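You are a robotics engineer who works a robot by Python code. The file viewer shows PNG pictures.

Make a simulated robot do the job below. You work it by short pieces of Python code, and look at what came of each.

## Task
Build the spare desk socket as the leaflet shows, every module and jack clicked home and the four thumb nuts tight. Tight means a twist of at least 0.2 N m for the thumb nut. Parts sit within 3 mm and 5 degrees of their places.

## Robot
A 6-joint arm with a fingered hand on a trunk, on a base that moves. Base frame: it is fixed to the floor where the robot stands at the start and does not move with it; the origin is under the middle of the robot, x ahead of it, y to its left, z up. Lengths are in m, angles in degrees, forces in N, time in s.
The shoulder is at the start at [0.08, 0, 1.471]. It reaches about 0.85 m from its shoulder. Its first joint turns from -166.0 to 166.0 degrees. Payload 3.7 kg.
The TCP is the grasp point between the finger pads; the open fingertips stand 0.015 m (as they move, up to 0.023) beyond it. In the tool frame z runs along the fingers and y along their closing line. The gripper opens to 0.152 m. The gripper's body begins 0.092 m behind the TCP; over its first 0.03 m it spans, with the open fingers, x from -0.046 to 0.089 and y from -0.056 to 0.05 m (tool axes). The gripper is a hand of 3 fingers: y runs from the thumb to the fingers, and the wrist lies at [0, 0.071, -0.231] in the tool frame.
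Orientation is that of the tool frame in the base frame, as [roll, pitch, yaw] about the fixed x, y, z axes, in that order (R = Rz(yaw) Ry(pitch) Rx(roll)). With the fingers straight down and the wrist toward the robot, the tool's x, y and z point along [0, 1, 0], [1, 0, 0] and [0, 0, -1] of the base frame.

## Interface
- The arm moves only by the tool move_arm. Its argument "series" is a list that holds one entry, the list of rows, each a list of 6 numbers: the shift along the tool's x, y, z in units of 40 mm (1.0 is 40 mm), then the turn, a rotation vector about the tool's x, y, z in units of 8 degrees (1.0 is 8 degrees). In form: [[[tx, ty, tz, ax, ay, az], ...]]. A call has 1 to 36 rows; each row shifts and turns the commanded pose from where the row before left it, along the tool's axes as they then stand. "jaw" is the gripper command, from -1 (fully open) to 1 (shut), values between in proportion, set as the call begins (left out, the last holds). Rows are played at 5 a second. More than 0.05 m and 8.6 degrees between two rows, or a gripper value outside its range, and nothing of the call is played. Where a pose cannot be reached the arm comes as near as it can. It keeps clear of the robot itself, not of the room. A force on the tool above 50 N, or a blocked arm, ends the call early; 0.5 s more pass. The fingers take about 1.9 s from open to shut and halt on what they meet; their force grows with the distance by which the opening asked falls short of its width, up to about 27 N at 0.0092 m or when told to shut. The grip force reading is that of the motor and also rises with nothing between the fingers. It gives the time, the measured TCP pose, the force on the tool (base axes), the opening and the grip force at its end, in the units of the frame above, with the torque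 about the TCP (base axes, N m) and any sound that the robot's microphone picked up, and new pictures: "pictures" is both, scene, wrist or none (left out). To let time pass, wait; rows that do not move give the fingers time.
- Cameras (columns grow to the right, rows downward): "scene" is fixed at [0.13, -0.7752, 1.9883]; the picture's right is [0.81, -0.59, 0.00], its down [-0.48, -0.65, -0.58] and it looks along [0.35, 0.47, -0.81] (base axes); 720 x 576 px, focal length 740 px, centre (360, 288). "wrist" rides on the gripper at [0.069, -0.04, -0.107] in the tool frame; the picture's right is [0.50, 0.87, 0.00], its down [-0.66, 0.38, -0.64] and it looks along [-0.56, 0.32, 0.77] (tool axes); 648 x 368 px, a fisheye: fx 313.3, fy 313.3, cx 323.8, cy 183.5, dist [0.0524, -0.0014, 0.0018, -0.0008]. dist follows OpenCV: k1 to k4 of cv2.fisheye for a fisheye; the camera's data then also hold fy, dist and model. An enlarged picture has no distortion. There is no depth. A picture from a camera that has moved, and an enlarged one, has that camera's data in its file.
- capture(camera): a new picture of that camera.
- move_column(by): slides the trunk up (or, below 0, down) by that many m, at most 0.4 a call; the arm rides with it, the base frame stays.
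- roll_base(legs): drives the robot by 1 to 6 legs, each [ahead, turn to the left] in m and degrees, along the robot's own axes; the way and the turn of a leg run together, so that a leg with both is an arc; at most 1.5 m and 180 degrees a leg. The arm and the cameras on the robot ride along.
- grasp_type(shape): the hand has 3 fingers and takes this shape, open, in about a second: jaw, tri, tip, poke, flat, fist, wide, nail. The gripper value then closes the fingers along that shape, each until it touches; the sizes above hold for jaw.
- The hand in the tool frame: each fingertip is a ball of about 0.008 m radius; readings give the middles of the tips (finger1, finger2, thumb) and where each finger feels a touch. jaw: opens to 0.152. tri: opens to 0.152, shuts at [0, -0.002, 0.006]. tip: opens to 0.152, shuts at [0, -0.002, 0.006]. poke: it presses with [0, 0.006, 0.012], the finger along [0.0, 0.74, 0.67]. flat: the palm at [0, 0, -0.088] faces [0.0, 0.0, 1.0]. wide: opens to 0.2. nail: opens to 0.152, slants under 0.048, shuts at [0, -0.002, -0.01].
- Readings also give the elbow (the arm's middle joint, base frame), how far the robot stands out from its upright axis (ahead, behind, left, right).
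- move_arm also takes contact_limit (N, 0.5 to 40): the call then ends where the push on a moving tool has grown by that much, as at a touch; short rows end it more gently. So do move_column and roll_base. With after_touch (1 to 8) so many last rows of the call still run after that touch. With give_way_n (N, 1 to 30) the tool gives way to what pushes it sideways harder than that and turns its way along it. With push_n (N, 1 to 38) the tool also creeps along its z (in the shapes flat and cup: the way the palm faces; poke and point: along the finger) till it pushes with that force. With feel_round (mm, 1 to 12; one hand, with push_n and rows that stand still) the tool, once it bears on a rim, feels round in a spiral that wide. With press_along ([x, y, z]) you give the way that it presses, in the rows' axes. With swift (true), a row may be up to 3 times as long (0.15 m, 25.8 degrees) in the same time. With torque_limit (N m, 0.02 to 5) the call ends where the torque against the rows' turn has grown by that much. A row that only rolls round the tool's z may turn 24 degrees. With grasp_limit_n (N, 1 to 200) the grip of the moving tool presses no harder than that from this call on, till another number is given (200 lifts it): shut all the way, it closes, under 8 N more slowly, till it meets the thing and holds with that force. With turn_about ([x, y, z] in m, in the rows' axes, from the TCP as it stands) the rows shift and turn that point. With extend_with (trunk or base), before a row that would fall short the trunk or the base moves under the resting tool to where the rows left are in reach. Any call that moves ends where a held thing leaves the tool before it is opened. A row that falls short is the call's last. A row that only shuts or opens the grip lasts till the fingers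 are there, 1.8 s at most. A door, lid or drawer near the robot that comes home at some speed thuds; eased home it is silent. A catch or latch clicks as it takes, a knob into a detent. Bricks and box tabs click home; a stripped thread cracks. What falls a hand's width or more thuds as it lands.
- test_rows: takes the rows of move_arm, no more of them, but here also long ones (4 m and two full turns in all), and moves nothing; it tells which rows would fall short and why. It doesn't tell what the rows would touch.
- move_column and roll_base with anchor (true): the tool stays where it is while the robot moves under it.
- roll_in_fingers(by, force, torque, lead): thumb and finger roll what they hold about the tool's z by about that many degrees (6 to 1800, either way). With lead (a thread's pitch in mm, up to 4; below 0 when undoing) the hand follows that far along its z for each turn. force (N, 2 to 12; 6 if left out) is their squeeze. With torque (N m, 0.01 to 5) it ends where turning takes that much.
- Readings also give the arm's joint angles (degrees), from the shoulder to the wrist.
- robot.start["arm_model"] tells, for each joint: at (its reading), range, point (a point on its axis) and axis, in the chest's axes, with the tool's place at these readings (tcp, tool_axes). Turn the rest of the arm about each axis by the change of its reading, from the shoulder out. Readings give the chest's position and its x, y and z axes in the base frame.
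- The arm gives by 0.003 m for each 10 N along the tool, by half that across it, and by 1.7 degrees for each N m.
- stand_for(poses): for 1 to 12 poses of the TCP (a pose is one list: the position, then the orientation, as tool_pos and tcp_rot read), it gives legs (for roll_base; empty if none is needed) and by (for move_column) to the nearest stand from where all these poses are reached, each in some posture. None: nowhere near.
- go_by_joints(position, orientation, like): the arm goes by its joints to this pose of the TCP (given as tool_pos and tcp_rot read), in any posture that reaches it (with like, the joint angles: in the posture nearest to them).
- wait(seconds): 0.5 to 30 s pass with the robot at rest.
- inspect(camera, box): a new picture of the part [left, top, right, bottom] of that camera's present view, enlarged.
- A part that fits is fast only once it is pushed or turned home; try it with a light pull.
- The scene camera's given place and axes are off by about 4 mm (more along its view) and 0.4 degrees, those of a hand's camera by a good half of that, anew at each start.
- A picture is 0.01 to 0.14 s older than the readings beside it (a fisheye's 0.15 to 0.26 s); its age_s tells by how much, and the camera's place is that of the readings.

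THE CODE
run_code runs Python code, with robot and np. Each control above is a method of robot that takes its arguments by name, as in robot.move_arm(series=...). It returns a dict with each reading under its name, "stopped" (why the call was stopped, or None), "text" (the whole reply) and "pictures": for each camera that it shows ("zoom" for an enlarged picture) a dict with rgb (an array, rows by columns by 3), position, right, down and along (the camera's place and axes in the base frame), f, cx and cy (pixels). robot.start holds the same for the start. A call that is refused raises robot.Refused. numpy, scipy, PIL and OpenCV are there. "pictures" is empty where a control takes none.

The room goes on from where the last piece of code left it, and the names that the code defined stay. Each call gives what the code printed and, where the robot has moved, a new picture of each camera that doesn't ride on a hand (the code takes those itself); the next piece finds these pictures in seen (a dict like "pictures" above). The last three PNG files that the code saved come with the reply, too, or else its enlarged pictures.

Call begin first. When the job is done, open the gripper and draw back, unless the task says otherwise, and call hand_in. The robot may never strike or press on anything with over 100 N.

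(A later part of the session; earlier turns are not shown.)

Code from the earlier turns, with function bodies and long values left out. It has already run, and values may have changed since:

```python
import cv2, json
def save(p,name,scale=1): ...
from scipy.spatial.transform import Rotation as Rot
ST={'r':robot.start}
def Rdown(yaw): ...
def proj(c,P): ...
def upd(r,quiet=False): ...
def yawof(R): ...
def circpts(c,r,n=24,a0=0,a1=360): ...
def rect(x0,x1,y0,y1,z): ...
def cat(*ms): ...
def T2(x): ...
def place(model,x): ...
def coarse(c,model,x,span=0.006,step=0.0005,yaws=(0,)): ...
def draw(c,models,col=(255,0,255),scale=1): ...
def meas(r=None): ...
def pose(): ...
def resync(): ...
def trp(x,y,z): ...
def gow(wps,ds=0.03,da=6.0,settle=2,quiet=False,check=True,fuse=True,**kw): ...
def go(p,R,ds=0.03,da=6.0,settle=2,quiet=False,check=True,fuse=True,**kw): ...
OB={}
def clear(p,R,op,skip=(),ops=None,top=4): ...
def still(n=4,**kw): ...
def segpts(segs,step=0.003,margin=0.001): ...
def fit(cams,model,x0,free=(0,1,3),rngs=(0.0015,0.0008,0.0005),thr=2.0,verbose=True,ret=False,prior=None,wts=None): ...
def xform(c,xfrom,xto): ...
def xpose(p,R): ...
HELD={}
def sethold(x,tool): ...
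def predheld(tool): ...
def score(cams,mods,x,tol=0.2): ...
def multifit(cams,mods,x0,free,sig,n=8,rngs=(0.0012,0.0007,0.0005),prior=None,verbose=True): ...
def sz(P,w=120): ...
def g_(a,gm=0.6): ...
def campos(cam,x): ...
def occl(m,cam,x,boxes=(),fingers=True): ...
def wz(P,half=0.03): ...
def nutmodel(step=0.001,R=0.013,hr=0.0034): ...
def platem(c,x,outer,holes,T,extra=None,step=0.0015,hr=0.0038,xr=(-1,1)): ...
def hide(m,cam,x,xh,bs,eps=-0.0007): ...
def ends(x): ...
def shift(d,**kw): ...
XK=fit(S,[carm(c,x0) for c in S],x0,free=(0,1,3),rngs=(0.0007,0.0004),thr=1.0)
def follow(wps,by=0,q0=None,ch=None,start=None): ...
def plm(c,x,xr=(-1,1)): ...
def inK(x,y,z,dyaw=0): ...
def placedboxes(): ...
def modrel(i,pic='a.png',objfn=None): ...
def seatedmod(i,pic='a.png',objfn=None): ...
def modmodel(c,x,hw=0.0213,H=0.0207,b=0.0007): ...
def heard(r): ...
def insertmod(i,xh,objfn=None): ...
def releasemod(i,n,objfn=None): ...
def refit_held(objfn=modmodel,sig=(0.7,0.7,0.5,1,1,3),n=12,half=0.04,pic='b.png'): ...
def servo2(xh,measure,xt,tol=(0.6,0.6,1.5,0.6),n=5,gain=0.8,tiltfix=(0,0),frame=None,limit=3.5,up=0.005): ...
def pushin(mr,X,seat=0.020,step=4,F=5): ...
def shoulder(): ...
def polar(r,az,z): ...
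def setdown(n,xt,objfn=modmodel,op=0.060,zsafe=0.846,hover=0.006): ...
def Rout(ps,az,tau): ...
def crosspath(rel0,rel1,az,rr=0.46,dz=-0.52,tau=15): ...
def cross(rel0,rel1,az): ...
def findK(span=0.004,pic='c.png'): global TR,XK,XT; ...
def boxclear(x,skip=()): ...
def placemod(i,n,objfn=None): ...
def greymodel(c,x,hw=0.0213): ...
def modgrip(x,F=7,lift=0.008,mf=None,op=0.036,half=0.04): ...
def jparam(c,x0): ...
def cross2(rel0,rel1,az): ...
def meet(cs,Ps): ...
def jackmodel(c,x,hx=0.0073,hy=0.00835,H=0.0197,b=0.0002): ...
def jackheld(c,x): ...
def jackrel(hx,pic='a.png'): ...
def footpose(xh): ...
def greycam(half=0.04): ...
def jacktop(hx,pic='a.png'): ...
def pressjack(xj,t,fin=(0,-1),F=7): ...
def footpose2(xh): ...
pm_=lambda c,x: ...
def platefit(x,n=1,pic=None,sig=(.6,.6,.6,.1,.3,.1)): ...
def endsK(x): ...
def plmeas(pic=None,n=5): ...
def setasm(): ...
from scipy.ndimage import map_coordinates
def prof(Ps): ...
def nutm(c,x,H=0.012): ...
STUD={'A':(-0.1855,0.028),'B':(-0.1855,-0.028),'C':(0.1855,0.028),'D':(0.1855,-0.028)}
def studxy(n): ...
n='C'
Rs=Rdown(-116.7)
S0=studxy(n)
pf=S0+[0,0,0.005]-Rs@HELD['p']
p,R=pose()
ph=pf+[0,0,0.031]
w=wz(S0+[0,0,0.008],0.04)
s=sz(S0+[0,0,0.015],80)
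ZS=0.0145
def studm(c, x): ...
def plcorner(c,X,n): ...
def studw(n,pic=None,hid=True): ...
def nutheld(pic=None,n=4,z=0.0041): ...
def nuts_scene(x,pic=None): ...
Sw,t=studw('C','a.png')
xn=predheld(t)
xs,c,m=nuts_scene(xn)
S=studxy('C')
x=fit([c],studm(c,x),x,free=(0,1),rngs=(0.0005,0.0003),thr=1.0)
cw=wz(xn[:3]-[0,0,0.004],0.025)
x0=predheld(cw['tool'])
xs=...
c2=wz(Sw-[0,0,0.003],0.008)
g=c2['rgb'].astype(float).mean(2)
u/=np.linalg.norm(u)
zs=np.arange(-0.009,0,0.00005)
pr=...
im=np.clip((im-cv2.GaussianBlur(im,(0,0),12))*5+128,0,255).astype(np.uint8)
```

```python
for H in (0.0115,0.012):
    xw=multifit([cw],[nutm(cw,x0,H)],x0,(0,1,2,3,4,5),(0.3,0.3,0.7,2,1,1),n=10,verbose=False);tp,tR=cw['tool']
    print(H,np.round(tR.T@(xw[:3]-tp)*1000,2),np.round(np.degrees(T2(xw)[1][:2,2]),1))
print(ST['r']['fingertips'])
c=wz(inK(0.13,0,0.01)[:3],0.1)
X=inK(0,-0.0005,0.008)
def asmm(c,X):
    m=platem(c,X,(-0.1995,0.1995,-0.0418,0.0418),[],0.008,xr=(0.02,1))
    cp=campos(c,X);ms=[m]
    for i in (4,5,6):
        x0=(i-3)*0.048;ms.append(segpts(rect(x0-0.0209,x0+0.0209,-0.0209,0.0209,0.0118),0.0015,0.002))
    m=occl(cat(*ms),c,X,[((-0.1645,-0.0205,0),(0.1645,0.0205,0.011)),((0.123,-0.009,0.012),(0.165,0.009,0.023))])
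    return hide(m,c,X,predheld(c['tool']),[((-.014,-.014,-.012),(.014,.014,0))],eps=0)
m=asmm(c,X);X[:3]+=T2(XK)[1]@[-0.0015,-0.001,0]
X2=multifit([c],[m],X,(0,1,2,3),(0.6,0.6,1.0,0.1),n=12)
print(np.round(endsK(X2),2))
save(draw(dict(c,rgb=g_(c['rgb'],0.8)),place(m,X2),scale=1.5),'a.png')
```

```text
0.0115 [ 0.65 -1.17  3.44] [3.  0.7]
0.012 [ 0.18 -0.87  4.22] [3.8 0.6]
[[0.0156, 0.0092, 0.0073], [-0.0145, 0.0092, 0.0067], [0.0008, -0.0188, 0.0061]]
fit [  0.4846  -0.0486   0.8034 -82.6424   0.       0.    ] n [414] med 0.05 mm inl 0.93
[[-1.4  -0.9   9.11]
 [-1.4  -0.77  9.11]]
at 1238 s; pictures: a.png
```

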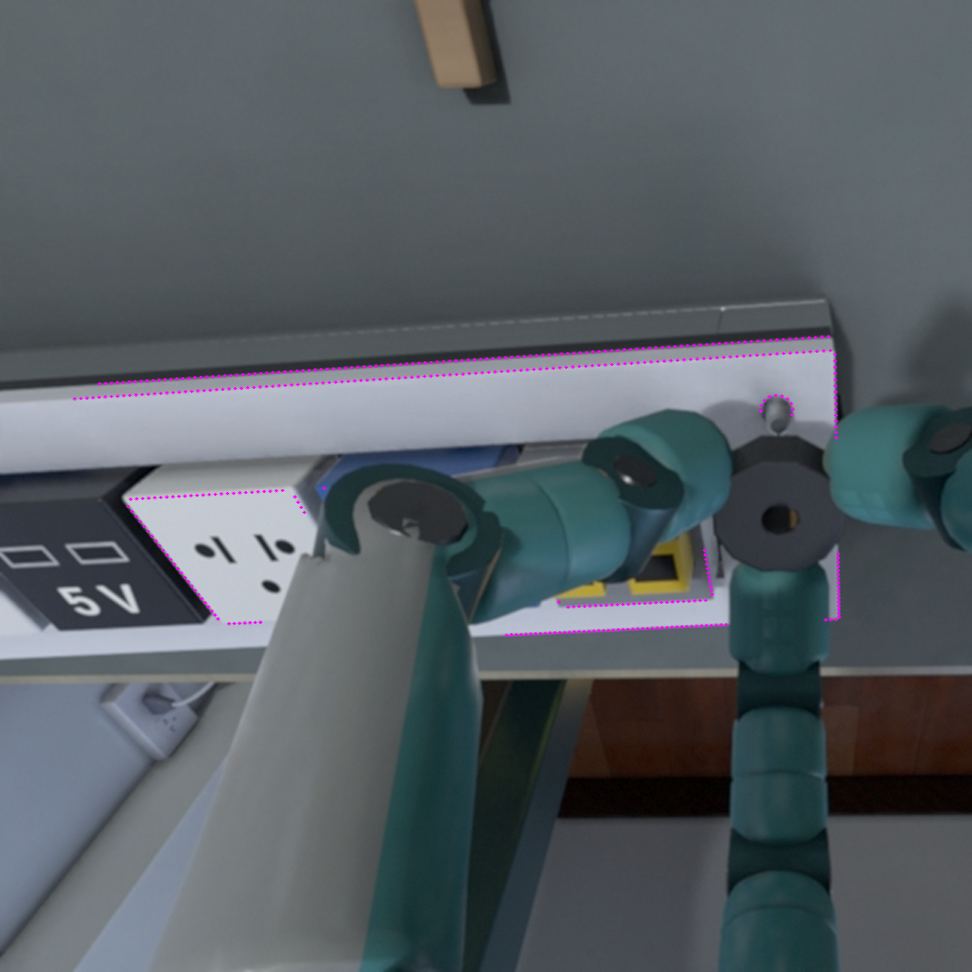

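```python
def nutscene(xn,pic='b.png',n='C'):
    c=sz(xn[:3]-[0,0,0.01],60);c['tool']=meas();c['tips']=ST['r']['fingertips']
    x=xn.copy();x[4:]=0;m=nutm(c,x);k=m[0][:,2]>-0.002;m=(m[0][k],m[1][k])
    x=coarse(c,m,x,0.004,0.0002);x=fit([c],m,x,free=(0,1,3),rngs=(0.0006,0.0004),thr=1.0,verbose=False)
    print('scene nut-stud',np.round(T2(XK)[1].T@(x[:3]-SS[n])*1000,2))
    if pic: save(draw(c,[place(m,x)],scale=1.5),pic)
    return x
SS={'C':x[:3].copy()}
nutscene(predheld(meas()),None)
r=shift([0,-1.0,-19],ds=0.002,contact_limit=2.5,settle=3,quiet=False)
xn=nutheld('a.png');print('wrist',np.round(T2(XK)[1].T@(xn[:3]-Sw)*1000,2))
xs=nutscene(xn)
```

```text
scene nut-stud [-0.29  1.67 38.27]
t=1241.5 p=[ 0.5342 -0.2303  0.8305] yaw=-116.40 tilt=[-0.18 -0.13] F=[-0.7 -0.1  0.2] T=[ 0.01 -0.03  0.01] op=0.0200 gf=6.3  mean force: [0.05, 0.17, -0.02] | touch: [[0.0118, 0.0057, 0.0055], [-0.01, 0.0068, 0.0065], [0.0005, -0.0125, 0.0061]]
   dp [ 0.1  0.6 -1. ] dr [-0.05  0.07  0.12]
fit [ 0.5335 -0.2304  0.8263 48.7591  0.9382  1.9648] n [81] med 0.08 mm inl 0.99
nut in tool [ 0.03 -0.77  4.15] axis [ 1.35 -1.6 ]
wrist [ 0.64 -1.36 17.46]
scene nut-stud [ 0.26  0.65 17.46]
at 1241 s; pictures: scene, a.png, b.png
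```

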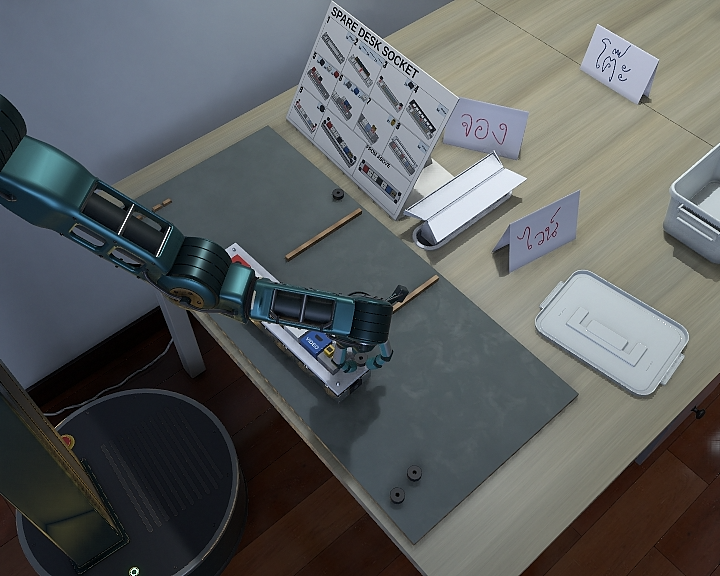

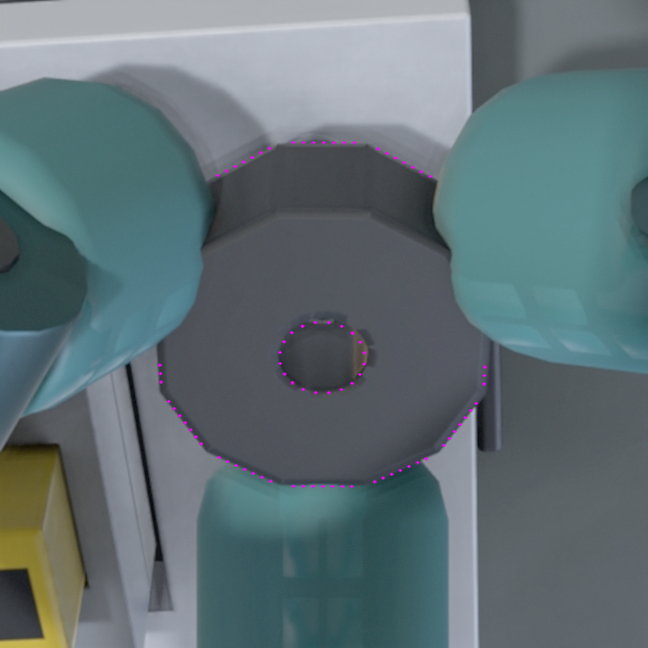

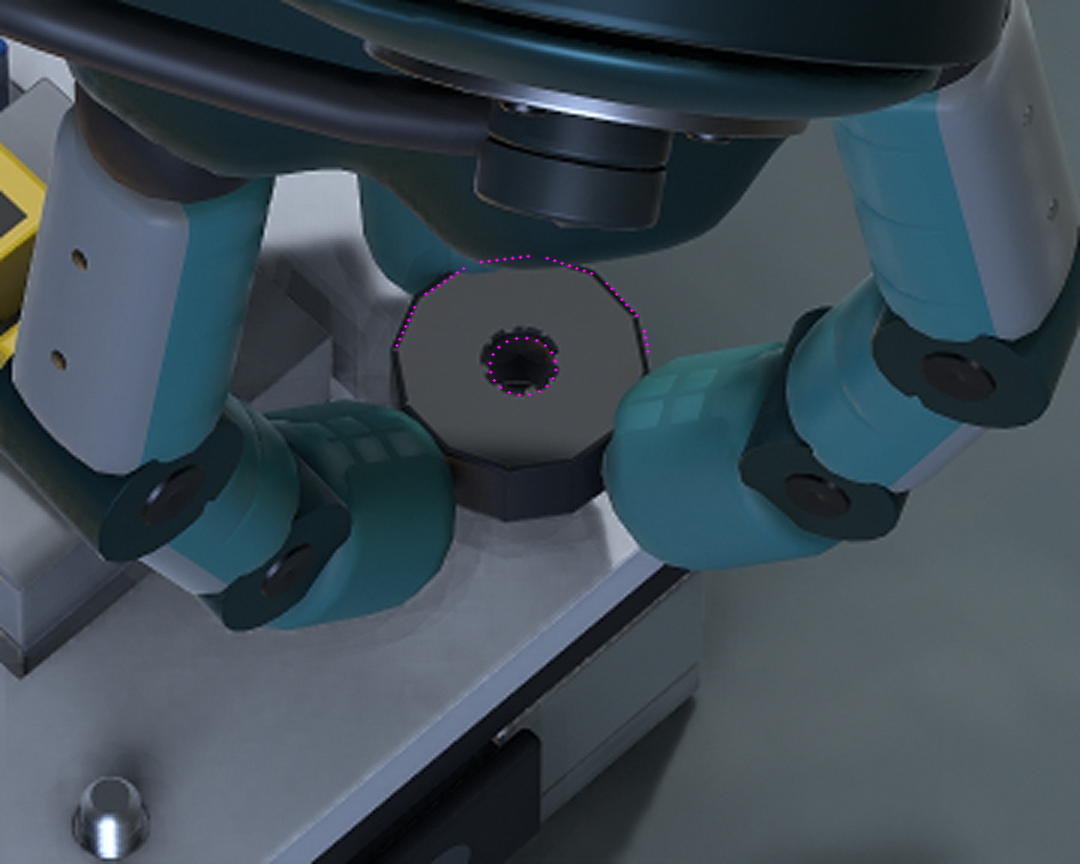

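```python
for i in range(3):
    r=shift([-0.5 if i==0 else 0,0,-4],ds=0.0005,contact_limit=2.5,settle=3,quiet=False)
    r2=still(4,quiet=True);F=r2.get('mean force');print(F)
    xn=predheld(meas());print('rel',np.round(T2(XK)[1].T@(xn[:3]-Sw)*1000,2))
    if F[2]>1.0: break
xn=nutheld('a.png');xs=nutscene(xn)
```

```text
t=1244.4 p=[ 0.534  -0.2304  0.827 ] yaw=-116.40 tilt=[-0.18 -0.13] F=[-0.7 -0.8  0.4] T=[0.01 0.01 0.  ] op=0.0196 gf=6.2  mean force: [0.01, 0.03, 0.06] | touch: [[0.012, 0.0061, 0.0061], [-0.01, 0.006, 0.0058], [0.0017, -0.0131, 0.0065]]
   dp [-0.1 -0.  -0.5] dr [-0.05  0.07  0.12]
[-0.18, -0.17, -0.02]
rel [ 0.01 -0.52 14.05]
t=1248.4 p=[ 0.5344 -0.2301  0.824 ] yaw=-116.40 tilt=[-0.18 -0.13] F=[-0.8  0.  -0.5] T=[ 0.02 -0.01 -0.02] op=0.0208 gf=6.1  mean force: [-0.27, 0.01, -0.19] | touch: [[0.0122, 0.0064, 0.0065], [-0.0096, 0.0062, 0.0068], [0.0012, -0.0126, 0.0064]]
   dp [0.3 0.3 0.5] dr [-0.05  0.07  0.12]
[0.13, 0.22, -0.23]
rel [-0.12  0.   11.05]
t=1251.1 p=[ 0.5334 -0.2302  0.8218] yaw=-116.40 tilt=[-0.18 -0.13] F=[ 1.3  0.7 -0.6] T=[0.02 0.01 0.  ] op=0.0207 gf=5.5 STOP:stopped in row 5: the force on the tool changed by as much as was asked; the commanded pose now lies on the row's line, as far along as the tool got touch: [[0.0123, 0.0056, 0.0053], [-0.0106, 0.0067, 0.0055], [0.0011, -0.0131, 0.006]] | stopped in row 5: the force on the tool changed by as much as was asked; the commanded pose now lies on the row's line, as far along as the tool got
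   (resync) dp [-0.7  0.2  2.3]
[0.28, 0.19, -0.59]
rel [-0.26 -1.09  8.85]
fit [ 0.533  -0.2295  0.8185 49.9849  2.9962  3.9227] n [80] med 0.09 mm inl 0.84
nut in tool [ 0.03 -0.63  4.14] axis [ 3.75 -2.94]
scene nut-stud [0.31 0.16 9.67]
at 1252 s; pictures: scene, a.png, b.png
```

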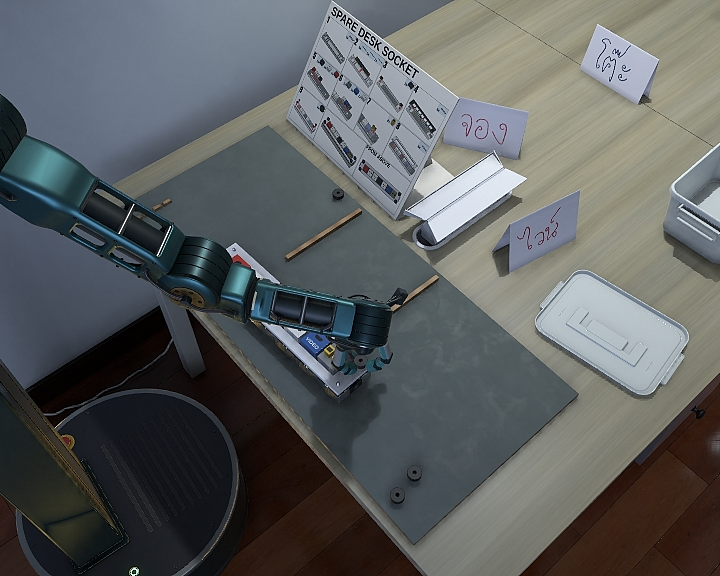

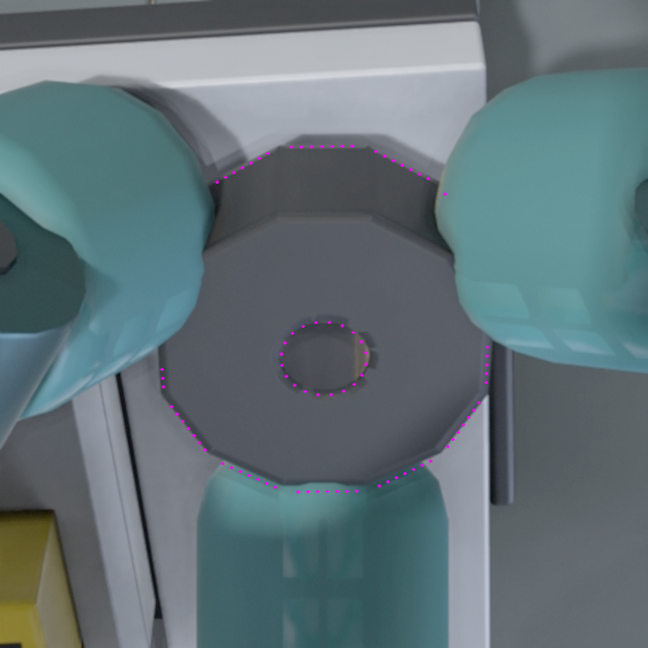

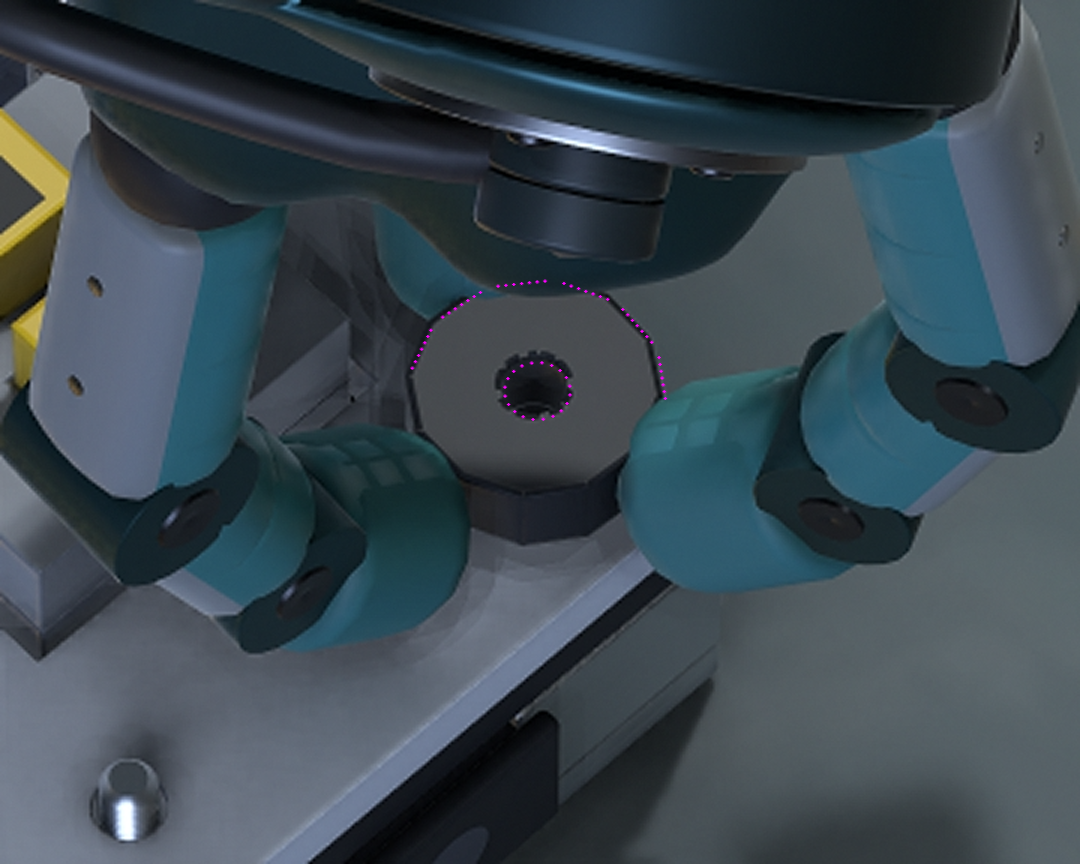

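```python
print(r['text'])
for i in range(3):
    r=shift([0,0,-0.8],ds=0.0004,contact_limit=3.0,settle=2,quiet=True)
    r2=still(5,quiet=True);F=r2.get('mean force')
    xn=predheld(meas());print(F,r['stopped'] is not None,heard(r),'rel',np.round(T2(XK)[1].T@(xn[:3]-Sw)*1000,2))
    if F[2]>1.0: break
xn=nutheld('a.png');xs=nutscene(xn)
```

```text
clock: 1251.1
tool_pos: [0.5334, -0.2302, 0.8218]
tcp_rot: [179.8, 0.1, -26.4]
ft_force: [1.3, 0.7, -0.6]
ft_torque: [0.02, 0.01, 0.0]
opening: 0.0207
grip_force: 5.5
shape: tip
fingertips: [[0.0157, 0.0095, 0.0056], [-0.0154, 0.0088, 0.0053], [0.0008, -0.0188, 0.0061]]
touch: [[0.0123, 0.0056, 0.0053], [-0.0106, 0.0067, 0.0055], [0.0011, -0.0131, 0.006]]
joint angles: [47.6, 43.0, 0.0, 42.5, 37.4, -99.8, 70.7]
elbow: [0.3258, -0.1041, 1.1079]
joints allow a turn about the tool's z of: [90.0, -20.0]
trunk travel left (down, up): [-0.694, 0.146]
robot x, y, heading: [0.0769, 0.09, -0.2]
stands out: [0.57, 0.268, 0.304, 0.444]
chest position: [0.0745, 0.0886, 1.3338]
chest axes: [[1.0, -0.0019, -0.0001], [0.0019, 1.0, 0.0002], [0.0001, -0.0002, 1.0]]
stopped in row 5: the force on the tool changed by as much as was asked; the commanded pose now lies on the row's line, as far along as the tool got
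[-0.01, 0.47, -0.06] False [] rel [-0.04 -1.07  8.75]
[0.15, 0.29, 2.12] False [] rel [-0.04 -1.07  8.35]
fit [ 0.5328 -0.2295  0.818  50.6861  2.5519  3.405 ] n [84] med 0.11 mm inl 0.88
nut in tool [-0.21 -0.51  4.12] axis [ 3.18 -2.58]
scene nut-stud [0.03 0.03 9.18]
at 1258 s; pictures: scene, a.png, b.png
```

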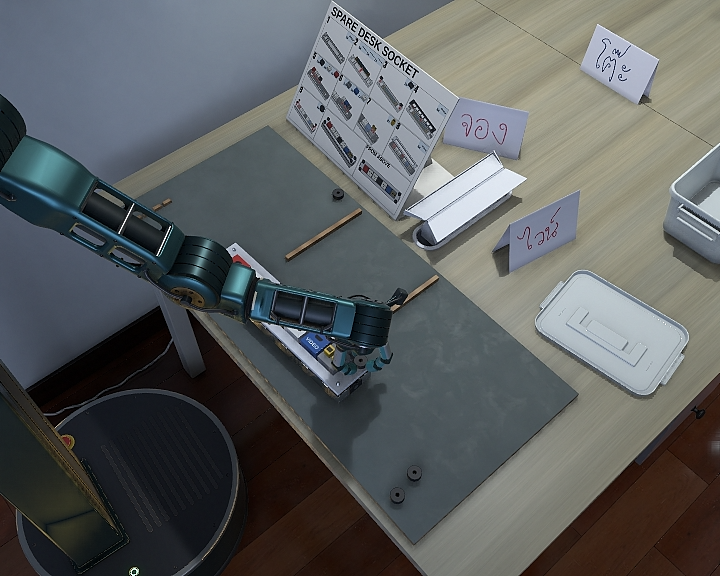

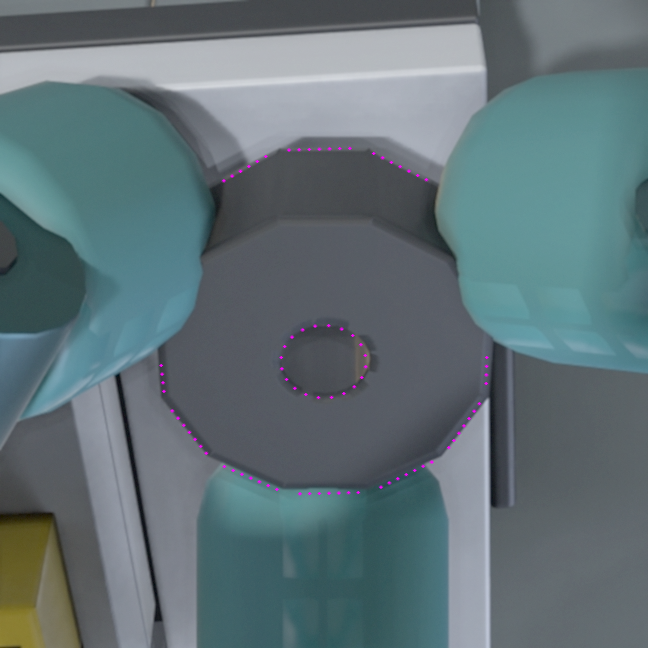

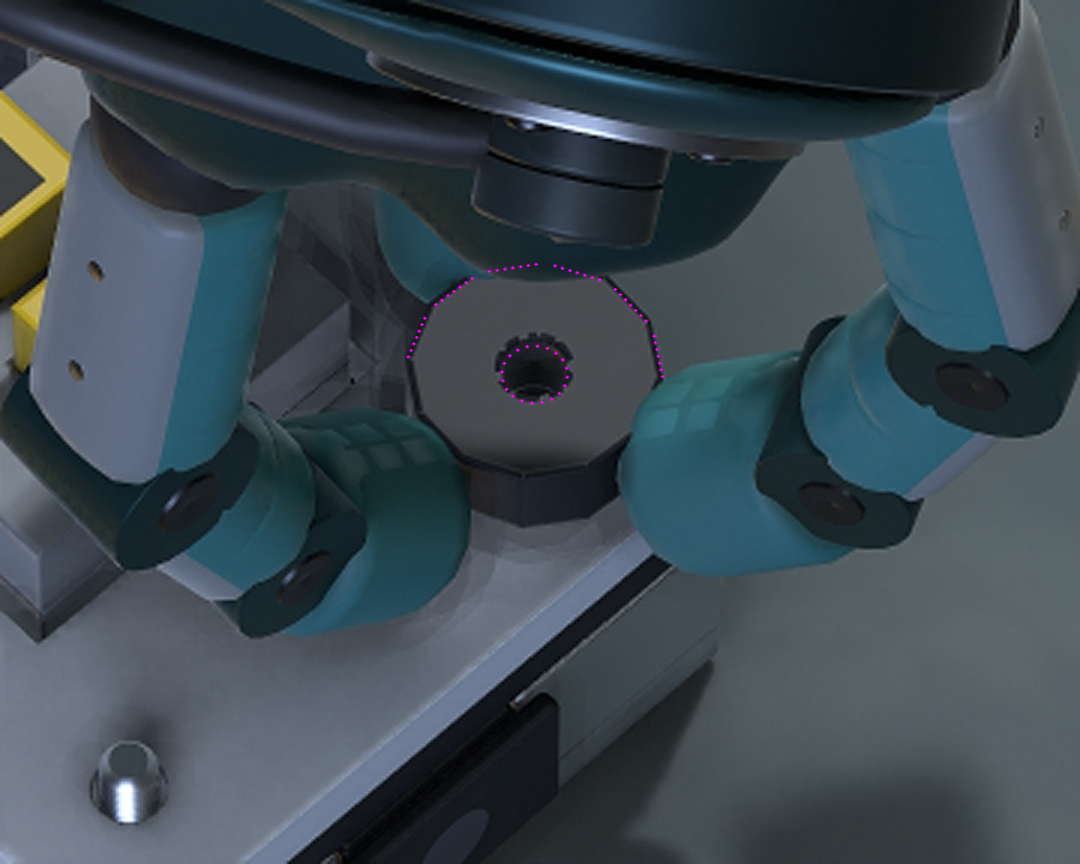

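```python
r=robot.roll_in_fingers(by=100,force=6,torque=0.15,lead=1.0);upd(r,True);resync();print(r['text'])
def look(n,pic='a.png',w=70):
    S=studxy(n);a=wz(S+[0,0,0.002],0.035);b=sz(S+[0,0,0.0],w)
    save(np.hstack([cv2.resize(g_(a['rgb'],0.7),(576,576)),g_(b['rgb'],0.8)]),pic);return a,b
a,b=look('C')
```

```text
clock: 1269.0
tool_pos: [0.5331, -0.23, 0.8244]
tcp_rot: [179.9, 0.4, -55.2]
ft_force: [0.1, 0.3, -0.6]
ft_torque: [0.01, -0.01, -0.02]
opening: 0.0207
grip_force: 4.1
shape: tip
fingertips: [[0.017, 0.0092, 0.0057], [-0.0154, 0.0088, 0.0053], [0.0008, -0.0188, 0.0061]]
touch: [[0.0113, 0.0054, 0.0051], [-0.0098, 0.0039, 0.0059], [0.0007, -0.0139, 0.0058]]
joint angles: [48.1, 34.0, 0.0, 60.0, 39.7, -89.0, 98.3]
elbow: [0.3, -0.0753, 1.0691]
trunk travel left (down, up): [-0.694, 0.146]
robot x, y, heading: [0.0769, 0.09, -0.2]
stands out: [0.562, 0.268, 0.304, 0.42]
chest position: [0.0744, 0.0886, 1.3338]
chest axes: [[1.0, -0.0019, 0.0], [0.0019, 1.0, 0.0001], [0.0, -0.0001, 1.0]]
heard: pop
fingers rolled: 21.0
strokes: 2
stopped: it has come off its thread and is still held
at 1269 s; pictures: scene, a.png
```

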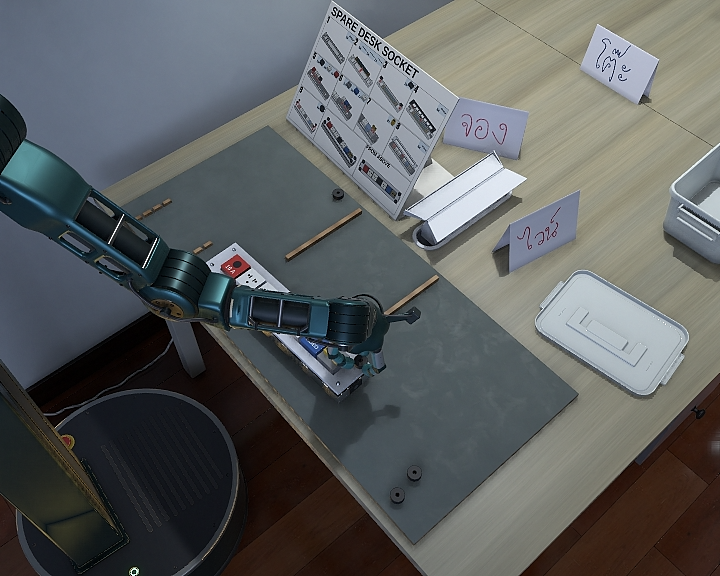

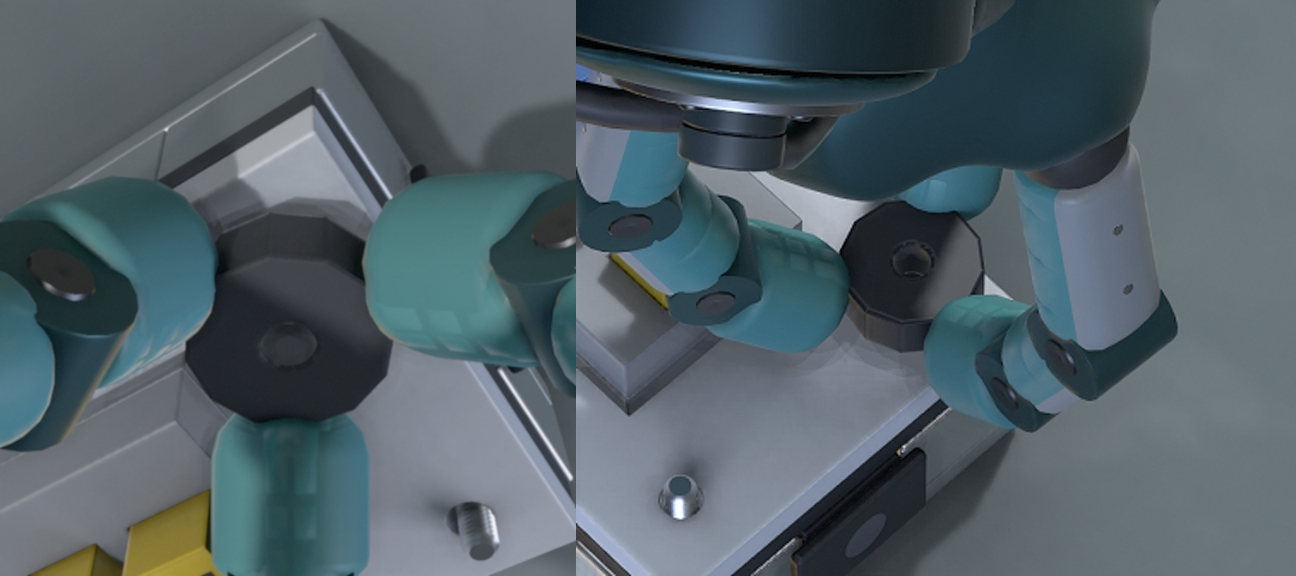

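```python
print(r.keys())
S=[sz(trp(-0.12,0,0.04)),sz(trp(0.14,0,0.04))]
X=inK(0,-0.0005,0.008)
def asmS(c,X,xr=(-1,1)):
    m=platem(c,X,(-0.1995,0.1995,-0.0418,0.0418),[],0.008,xr=xr);ms=[m]
    for i in range(7):
        x0=(i-3)*0.048
        if xr[0]<x0<xr[1]: ms.append(segpts(rect(x0-0.0209,x0+0.0209,-0.0209,0.0209,0.0118),0.0015,0.002))
    return occl(cat(*ms),c,X,[((-0.1645,-0.0205,0),(0.1645,0.0205,0.011)),((0.123,-0.009,0.012),(0.165,0.009,0.023))])
X2=fit(S,[asmS(c,X) for c in S],X,free=(0,1,3),rngs=(0.001,0.0006,0.0004),thr=1.0);print(np.round(endsK(X2),2))
save(np.hstack([draw(dict(c,rgb=g_(c['rgb'],0.7)),[place(asmS(c,X2),X2)]) for c in S]),'b.png')
w=robot.capture(camera='wrist')['pictures']['wrist'];save(g_(w['rgb'],0.7),'c.png',2)
HELD['R']=HELD['R']@Rot.from_euler('z',10,degrees=True).as_matrix()
xn=nutheld('a.png',n=10);print(np.round(T2(XK)[1].T@(xn[:3]-Sw)*1000,2))
```

```text
dict_keys(['stopped', 'text', 'clock', 'tool_pos', 'tcp_rot', 'ft_force', 'ft_torque', 'opening', 'grip_force', 'shape', 'fingertips', 'touch', 'joint angles', 'elbow', 'trunk travel left (down, up)', 'robot x, y, heading', 'stands out', 'chest position', 'chest axes', 'heard', 'fingers rolled', 'strokes', 'pictures'])
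fit [  0.4855  -0.0494   0.8023 -82.7003   0.       0.    ] n [633, 581] med 0.14 mm inl 0.75
[[-0.49  0.07  8.  ]
 [-0.49 -0.18  8.  ]]
fit [ 0.5347 -0.2302  0.8199 14.5837  1.1085  1.0962] n [73] med 0.06 mm inl 0.96
nut in tool [ 1.31 -1.72  4.14] axis [ 0.95 -0.58]
[ 0.68 -0.13 11.12]
at 1269 s; pictures: b.png, c.png, a.png
```

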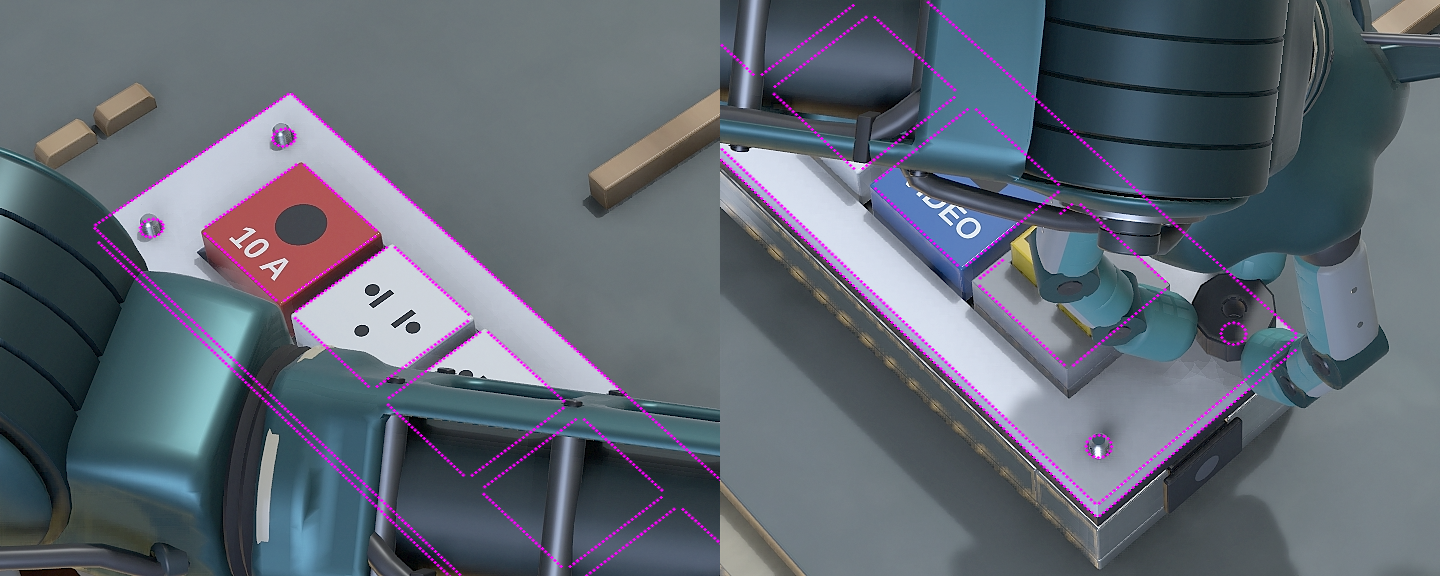

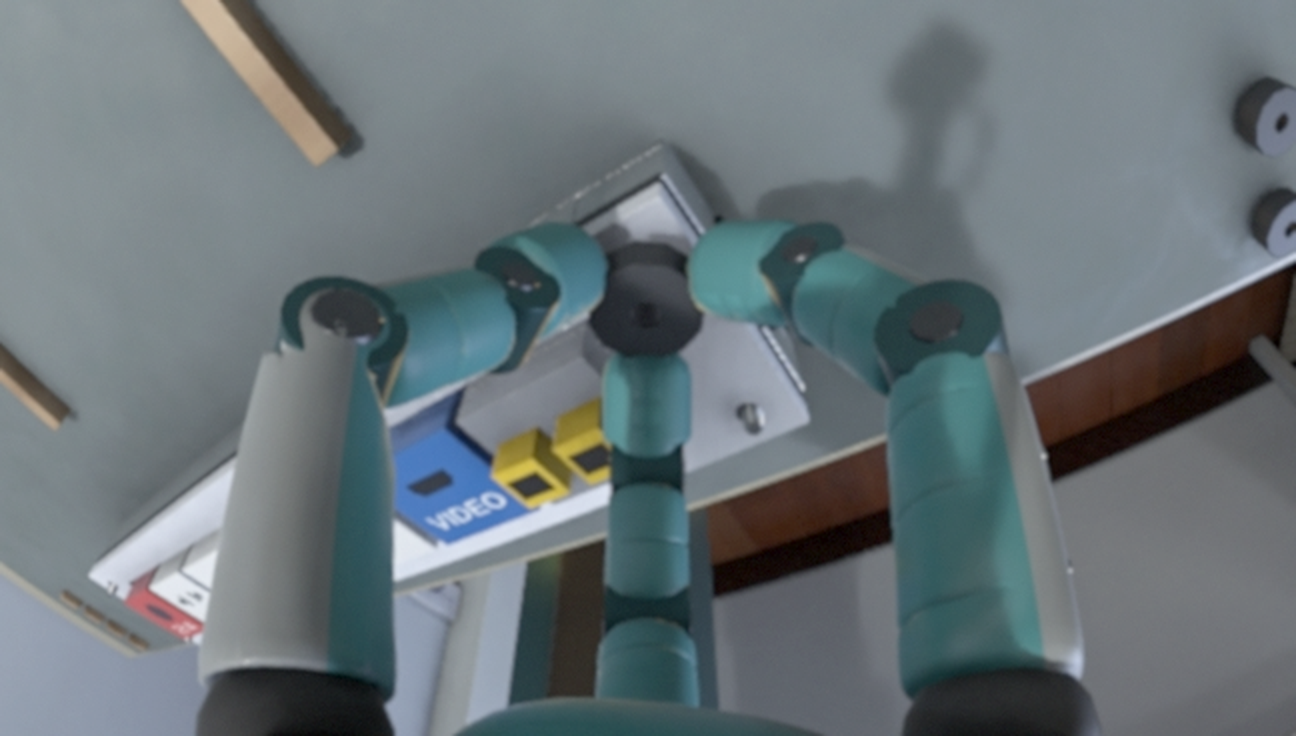

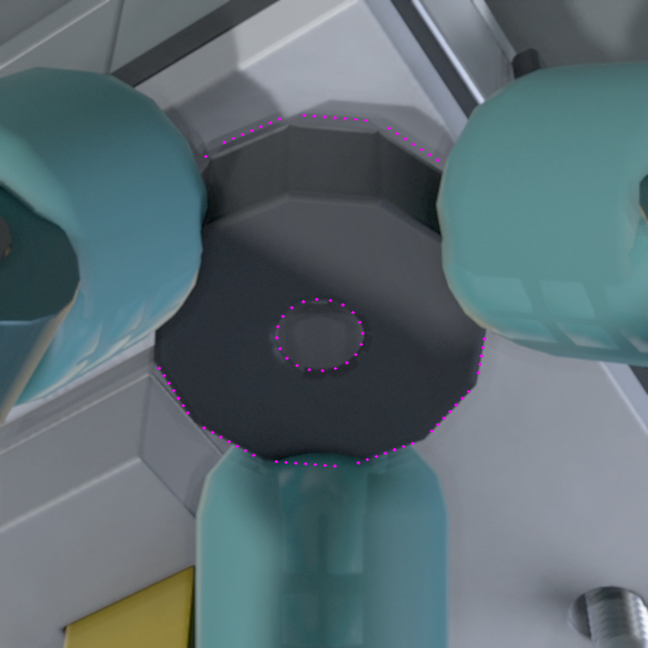

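```python
def nutz_scene(n,z0,yaw,pic='b.png',yaws=(-12,-8,-4,0,4,8,12,15)):
    x=np.r_[SS[n][:2],SS[n][2]+z0,yaw,0,0]
    c=sz(x[:3]-[0,0,0.005],60);c['tool']=meas();c['tips']=ST['r']['fingertips']
    m=occl(nutmodel(0.0007,0.0130,0.0035),c,x);m=(m[0]-[0,0,0.0003],m[1])
    x=coarse(c,m,x,0.003,0.0002,yaws=yaws);x=fit([c],m,x,free=(0,1,3),rngs=(0.0006,0.0004),thr=1.0,verbose=False)
    d=x[:3]-c['position'];d/=np.linalg.norm(d);e=x[:2]-SS[n][:2];s=-(e@d[:2])/(d[:2]@d[:2]);P=x[:3]+s*d
    print('scene: nut top over stud top %.2f, side offset %.2f, yaw %.1f'%((P[2]-SS[n][2])*1000,np.linalg.norm(P[:2]-SS[n][:2])*1000,x[3]%30))
    if pic: save(draw(dict(c,rgb=g_(c['rgb'],0.7)),[place(m,x)],scale=1.5),pic)
    return P,x[3]
nutz_scene('C',0.0095,14.6)
r=still(5)
```

```text
scene: nut top over stud top 10.51, side offset 0.04, yaw 14.4
t=1270.1 p=[ 0.5331 -0.23    0.8244] yaw=-145.20 tilt=[-0.31  0.27] F=[0.3 0.7 1.3] T=[ 0.01  0.02 -0.03] op=0.0207 gf=4.6  mean force: [0.08, 0.02, -0.1] | touch: [[0.0118, 0.005, 0.0065], [-0.0101, 0.0042, 0.006], [0.0002, -0.0125, 0.0063]]
   dp [0. 0. 0.] dr [0. 0. 0.]
at 1270 s; pictures: scene, b.png
```

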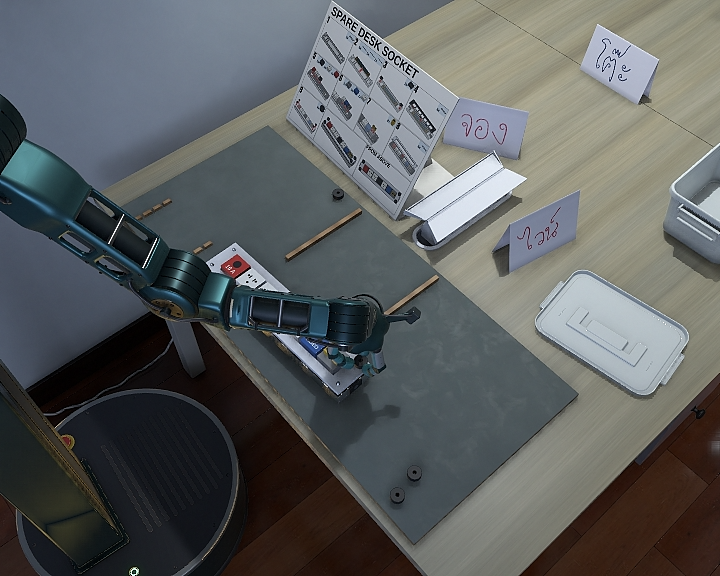

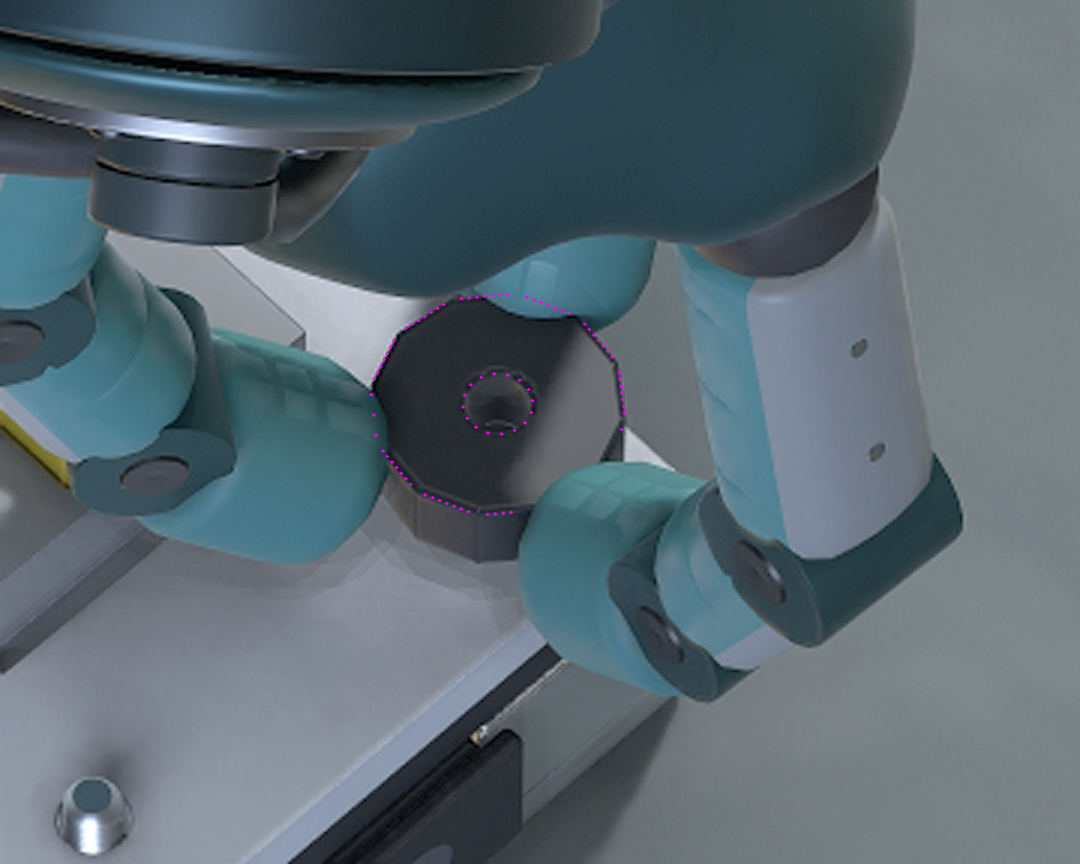

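```python
def turnrows(deg,dz=0.0,step=6.0):
    # deg>0: clockwise seen from above (about the tool's z); dz>0: down, mm
    n=max(1,int(np.ceil(abs(deg)/step)));return [[0,0,dz/40/n,0,0,deg/8/n]]*n
print(robot.test_rows(series=[turnrows(-45)])['text'])
p,R=pose();print(p,yawof(R))
r=go(p,Rdown(-101),da=5,settle=3,contact_limit=4,grasp_limit_n=6,jaw=1.0,fuse=False)
print(heard(r))
for i in range(6):
    r=shift([0,0,-0.8],ds=0.0004,contact_limit=3.5,settle=2,quiet=True)
    r2=still(5,quiet=True);F=r2.get('mean force')
    print(F,r['stopped'] is not None,heard(r),heard(r2),r2['tool_pos'])
    if F[2]>1.5: break
P,yw=nutz_scene('C',0.0095,14.6+44)
```

```text
every row is in reach
fingertips at the last pose, as now bent (base frame): [[0.549, -0.243, 0.818], [0.517, -0.236, 0.818], [0.537, -0.211, 0.818]]
[ 0.5331 -0.23    0.8244] -145.19930187326136
t=1273.0 p=[ 0.5328 -0.2303  0.8241] yaw=-101.10 tilt=[-0. -0.] F=[ 1.9 -2.5  1.1] T=[-0.02 -0.02 -0.01] op=0.0217 gf=5.9  mean force: [0.7, -2.01, 0.32] | touch: [[0.0122, 0.0057, 0.0053], [-0.0107, 0.0047, 0.0052], [0.0007, -0.0133, 0.0054]]
   dp [-0.3 -0.3 -0.3] dr [-0.   0.  -0.1]
[]
[-0.49, -2.22, 2.06] False [] [] [0.5344, -0.2309, 0.8226]
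scene: nut top over stud top 11.38, side offset 0.33, yaw 28.8
at 1276 s; pictures: scene, b.png
```

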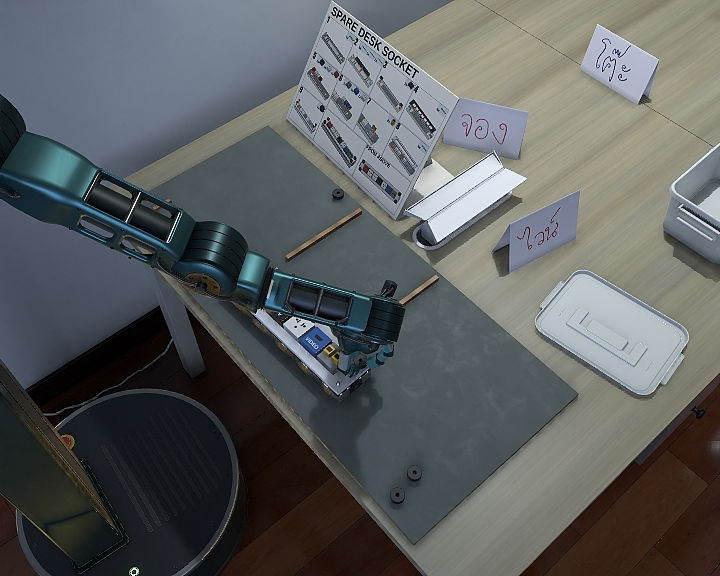

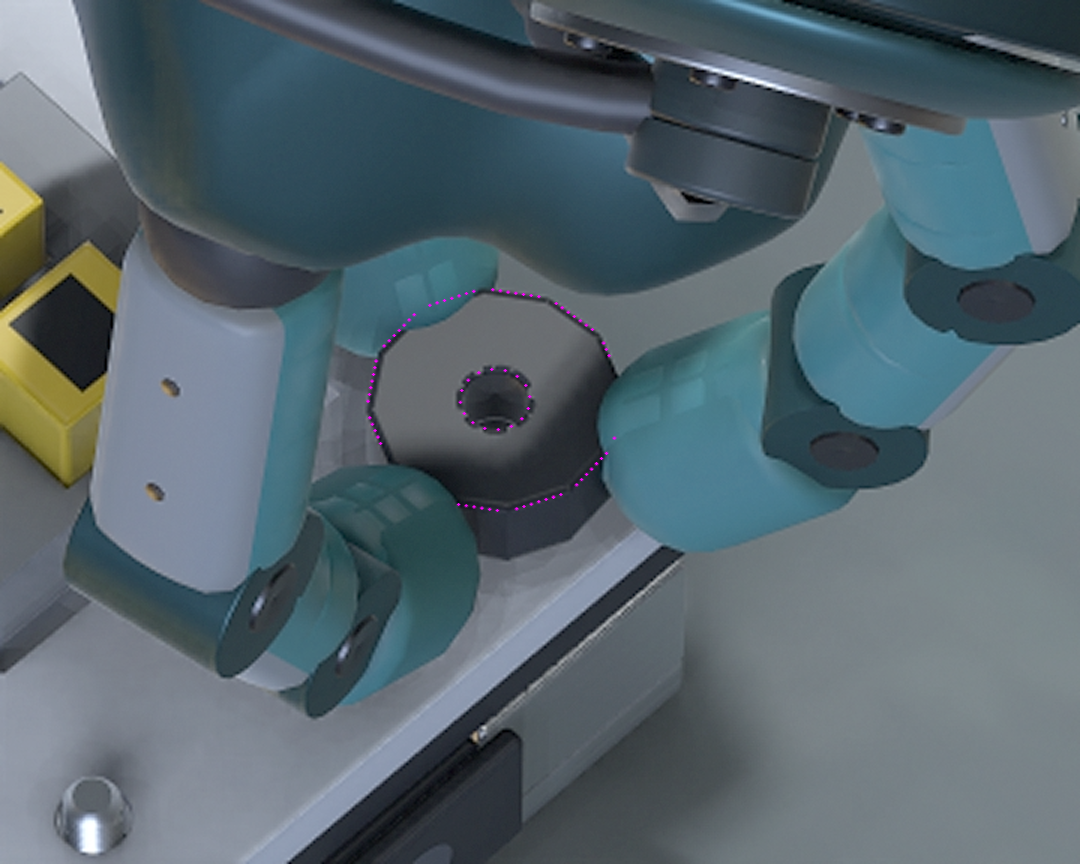

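```python
def wshift(d,**kw):
    p,R=pose();kw.setdefault('settle',2);kw.setdefault('ds',0.0005);kw.setdefault('quiet',True)
    return go(p+np.array(d)/1000.,R,fuse=False,check=False,**kw)
def seat(n=8,fz=1.5,k=0.3,dz=0.7):
    F=np.array(still(4,quiet=True)['mean force'])
    for i in range(n):
        lat=np.hypot(*F[:2])
        if F[2]>fz and lat<0.9: break
        d=np.r_[np.clip(k*F[:2],-0.7,0.7) if lat>0.6 else [0,0],-dz if F[2]<fz else 0]
        r=wshift(d,contact_limit=4);r2=still(4,quiet=True);F=np.array(r2['mean force'])
        print(np.round(d,2),F,r['stopped'] is not None,heard(r),heard(r2),r2['tool_pos'],r2['opening'])
    return F
seat()
P,yw=nutz_scene('C',0.0095,14.6+44)
```

```text
[-0.15 -0.69  0.  ] [ 0.07 -0.52  1.07] False [] [] [0.5344, -0.2313, 0.8229] 0.0221
[ 0.   0.  -0.7] [0.39 0.21 3.31] False [] [] [0.5346, -0.2313, 0.8222] 0.0221
scene: nut top over stud top 11.36, side offset 0.34, yaw 28.6
at 1282 s; pictures: scene, b.png
```

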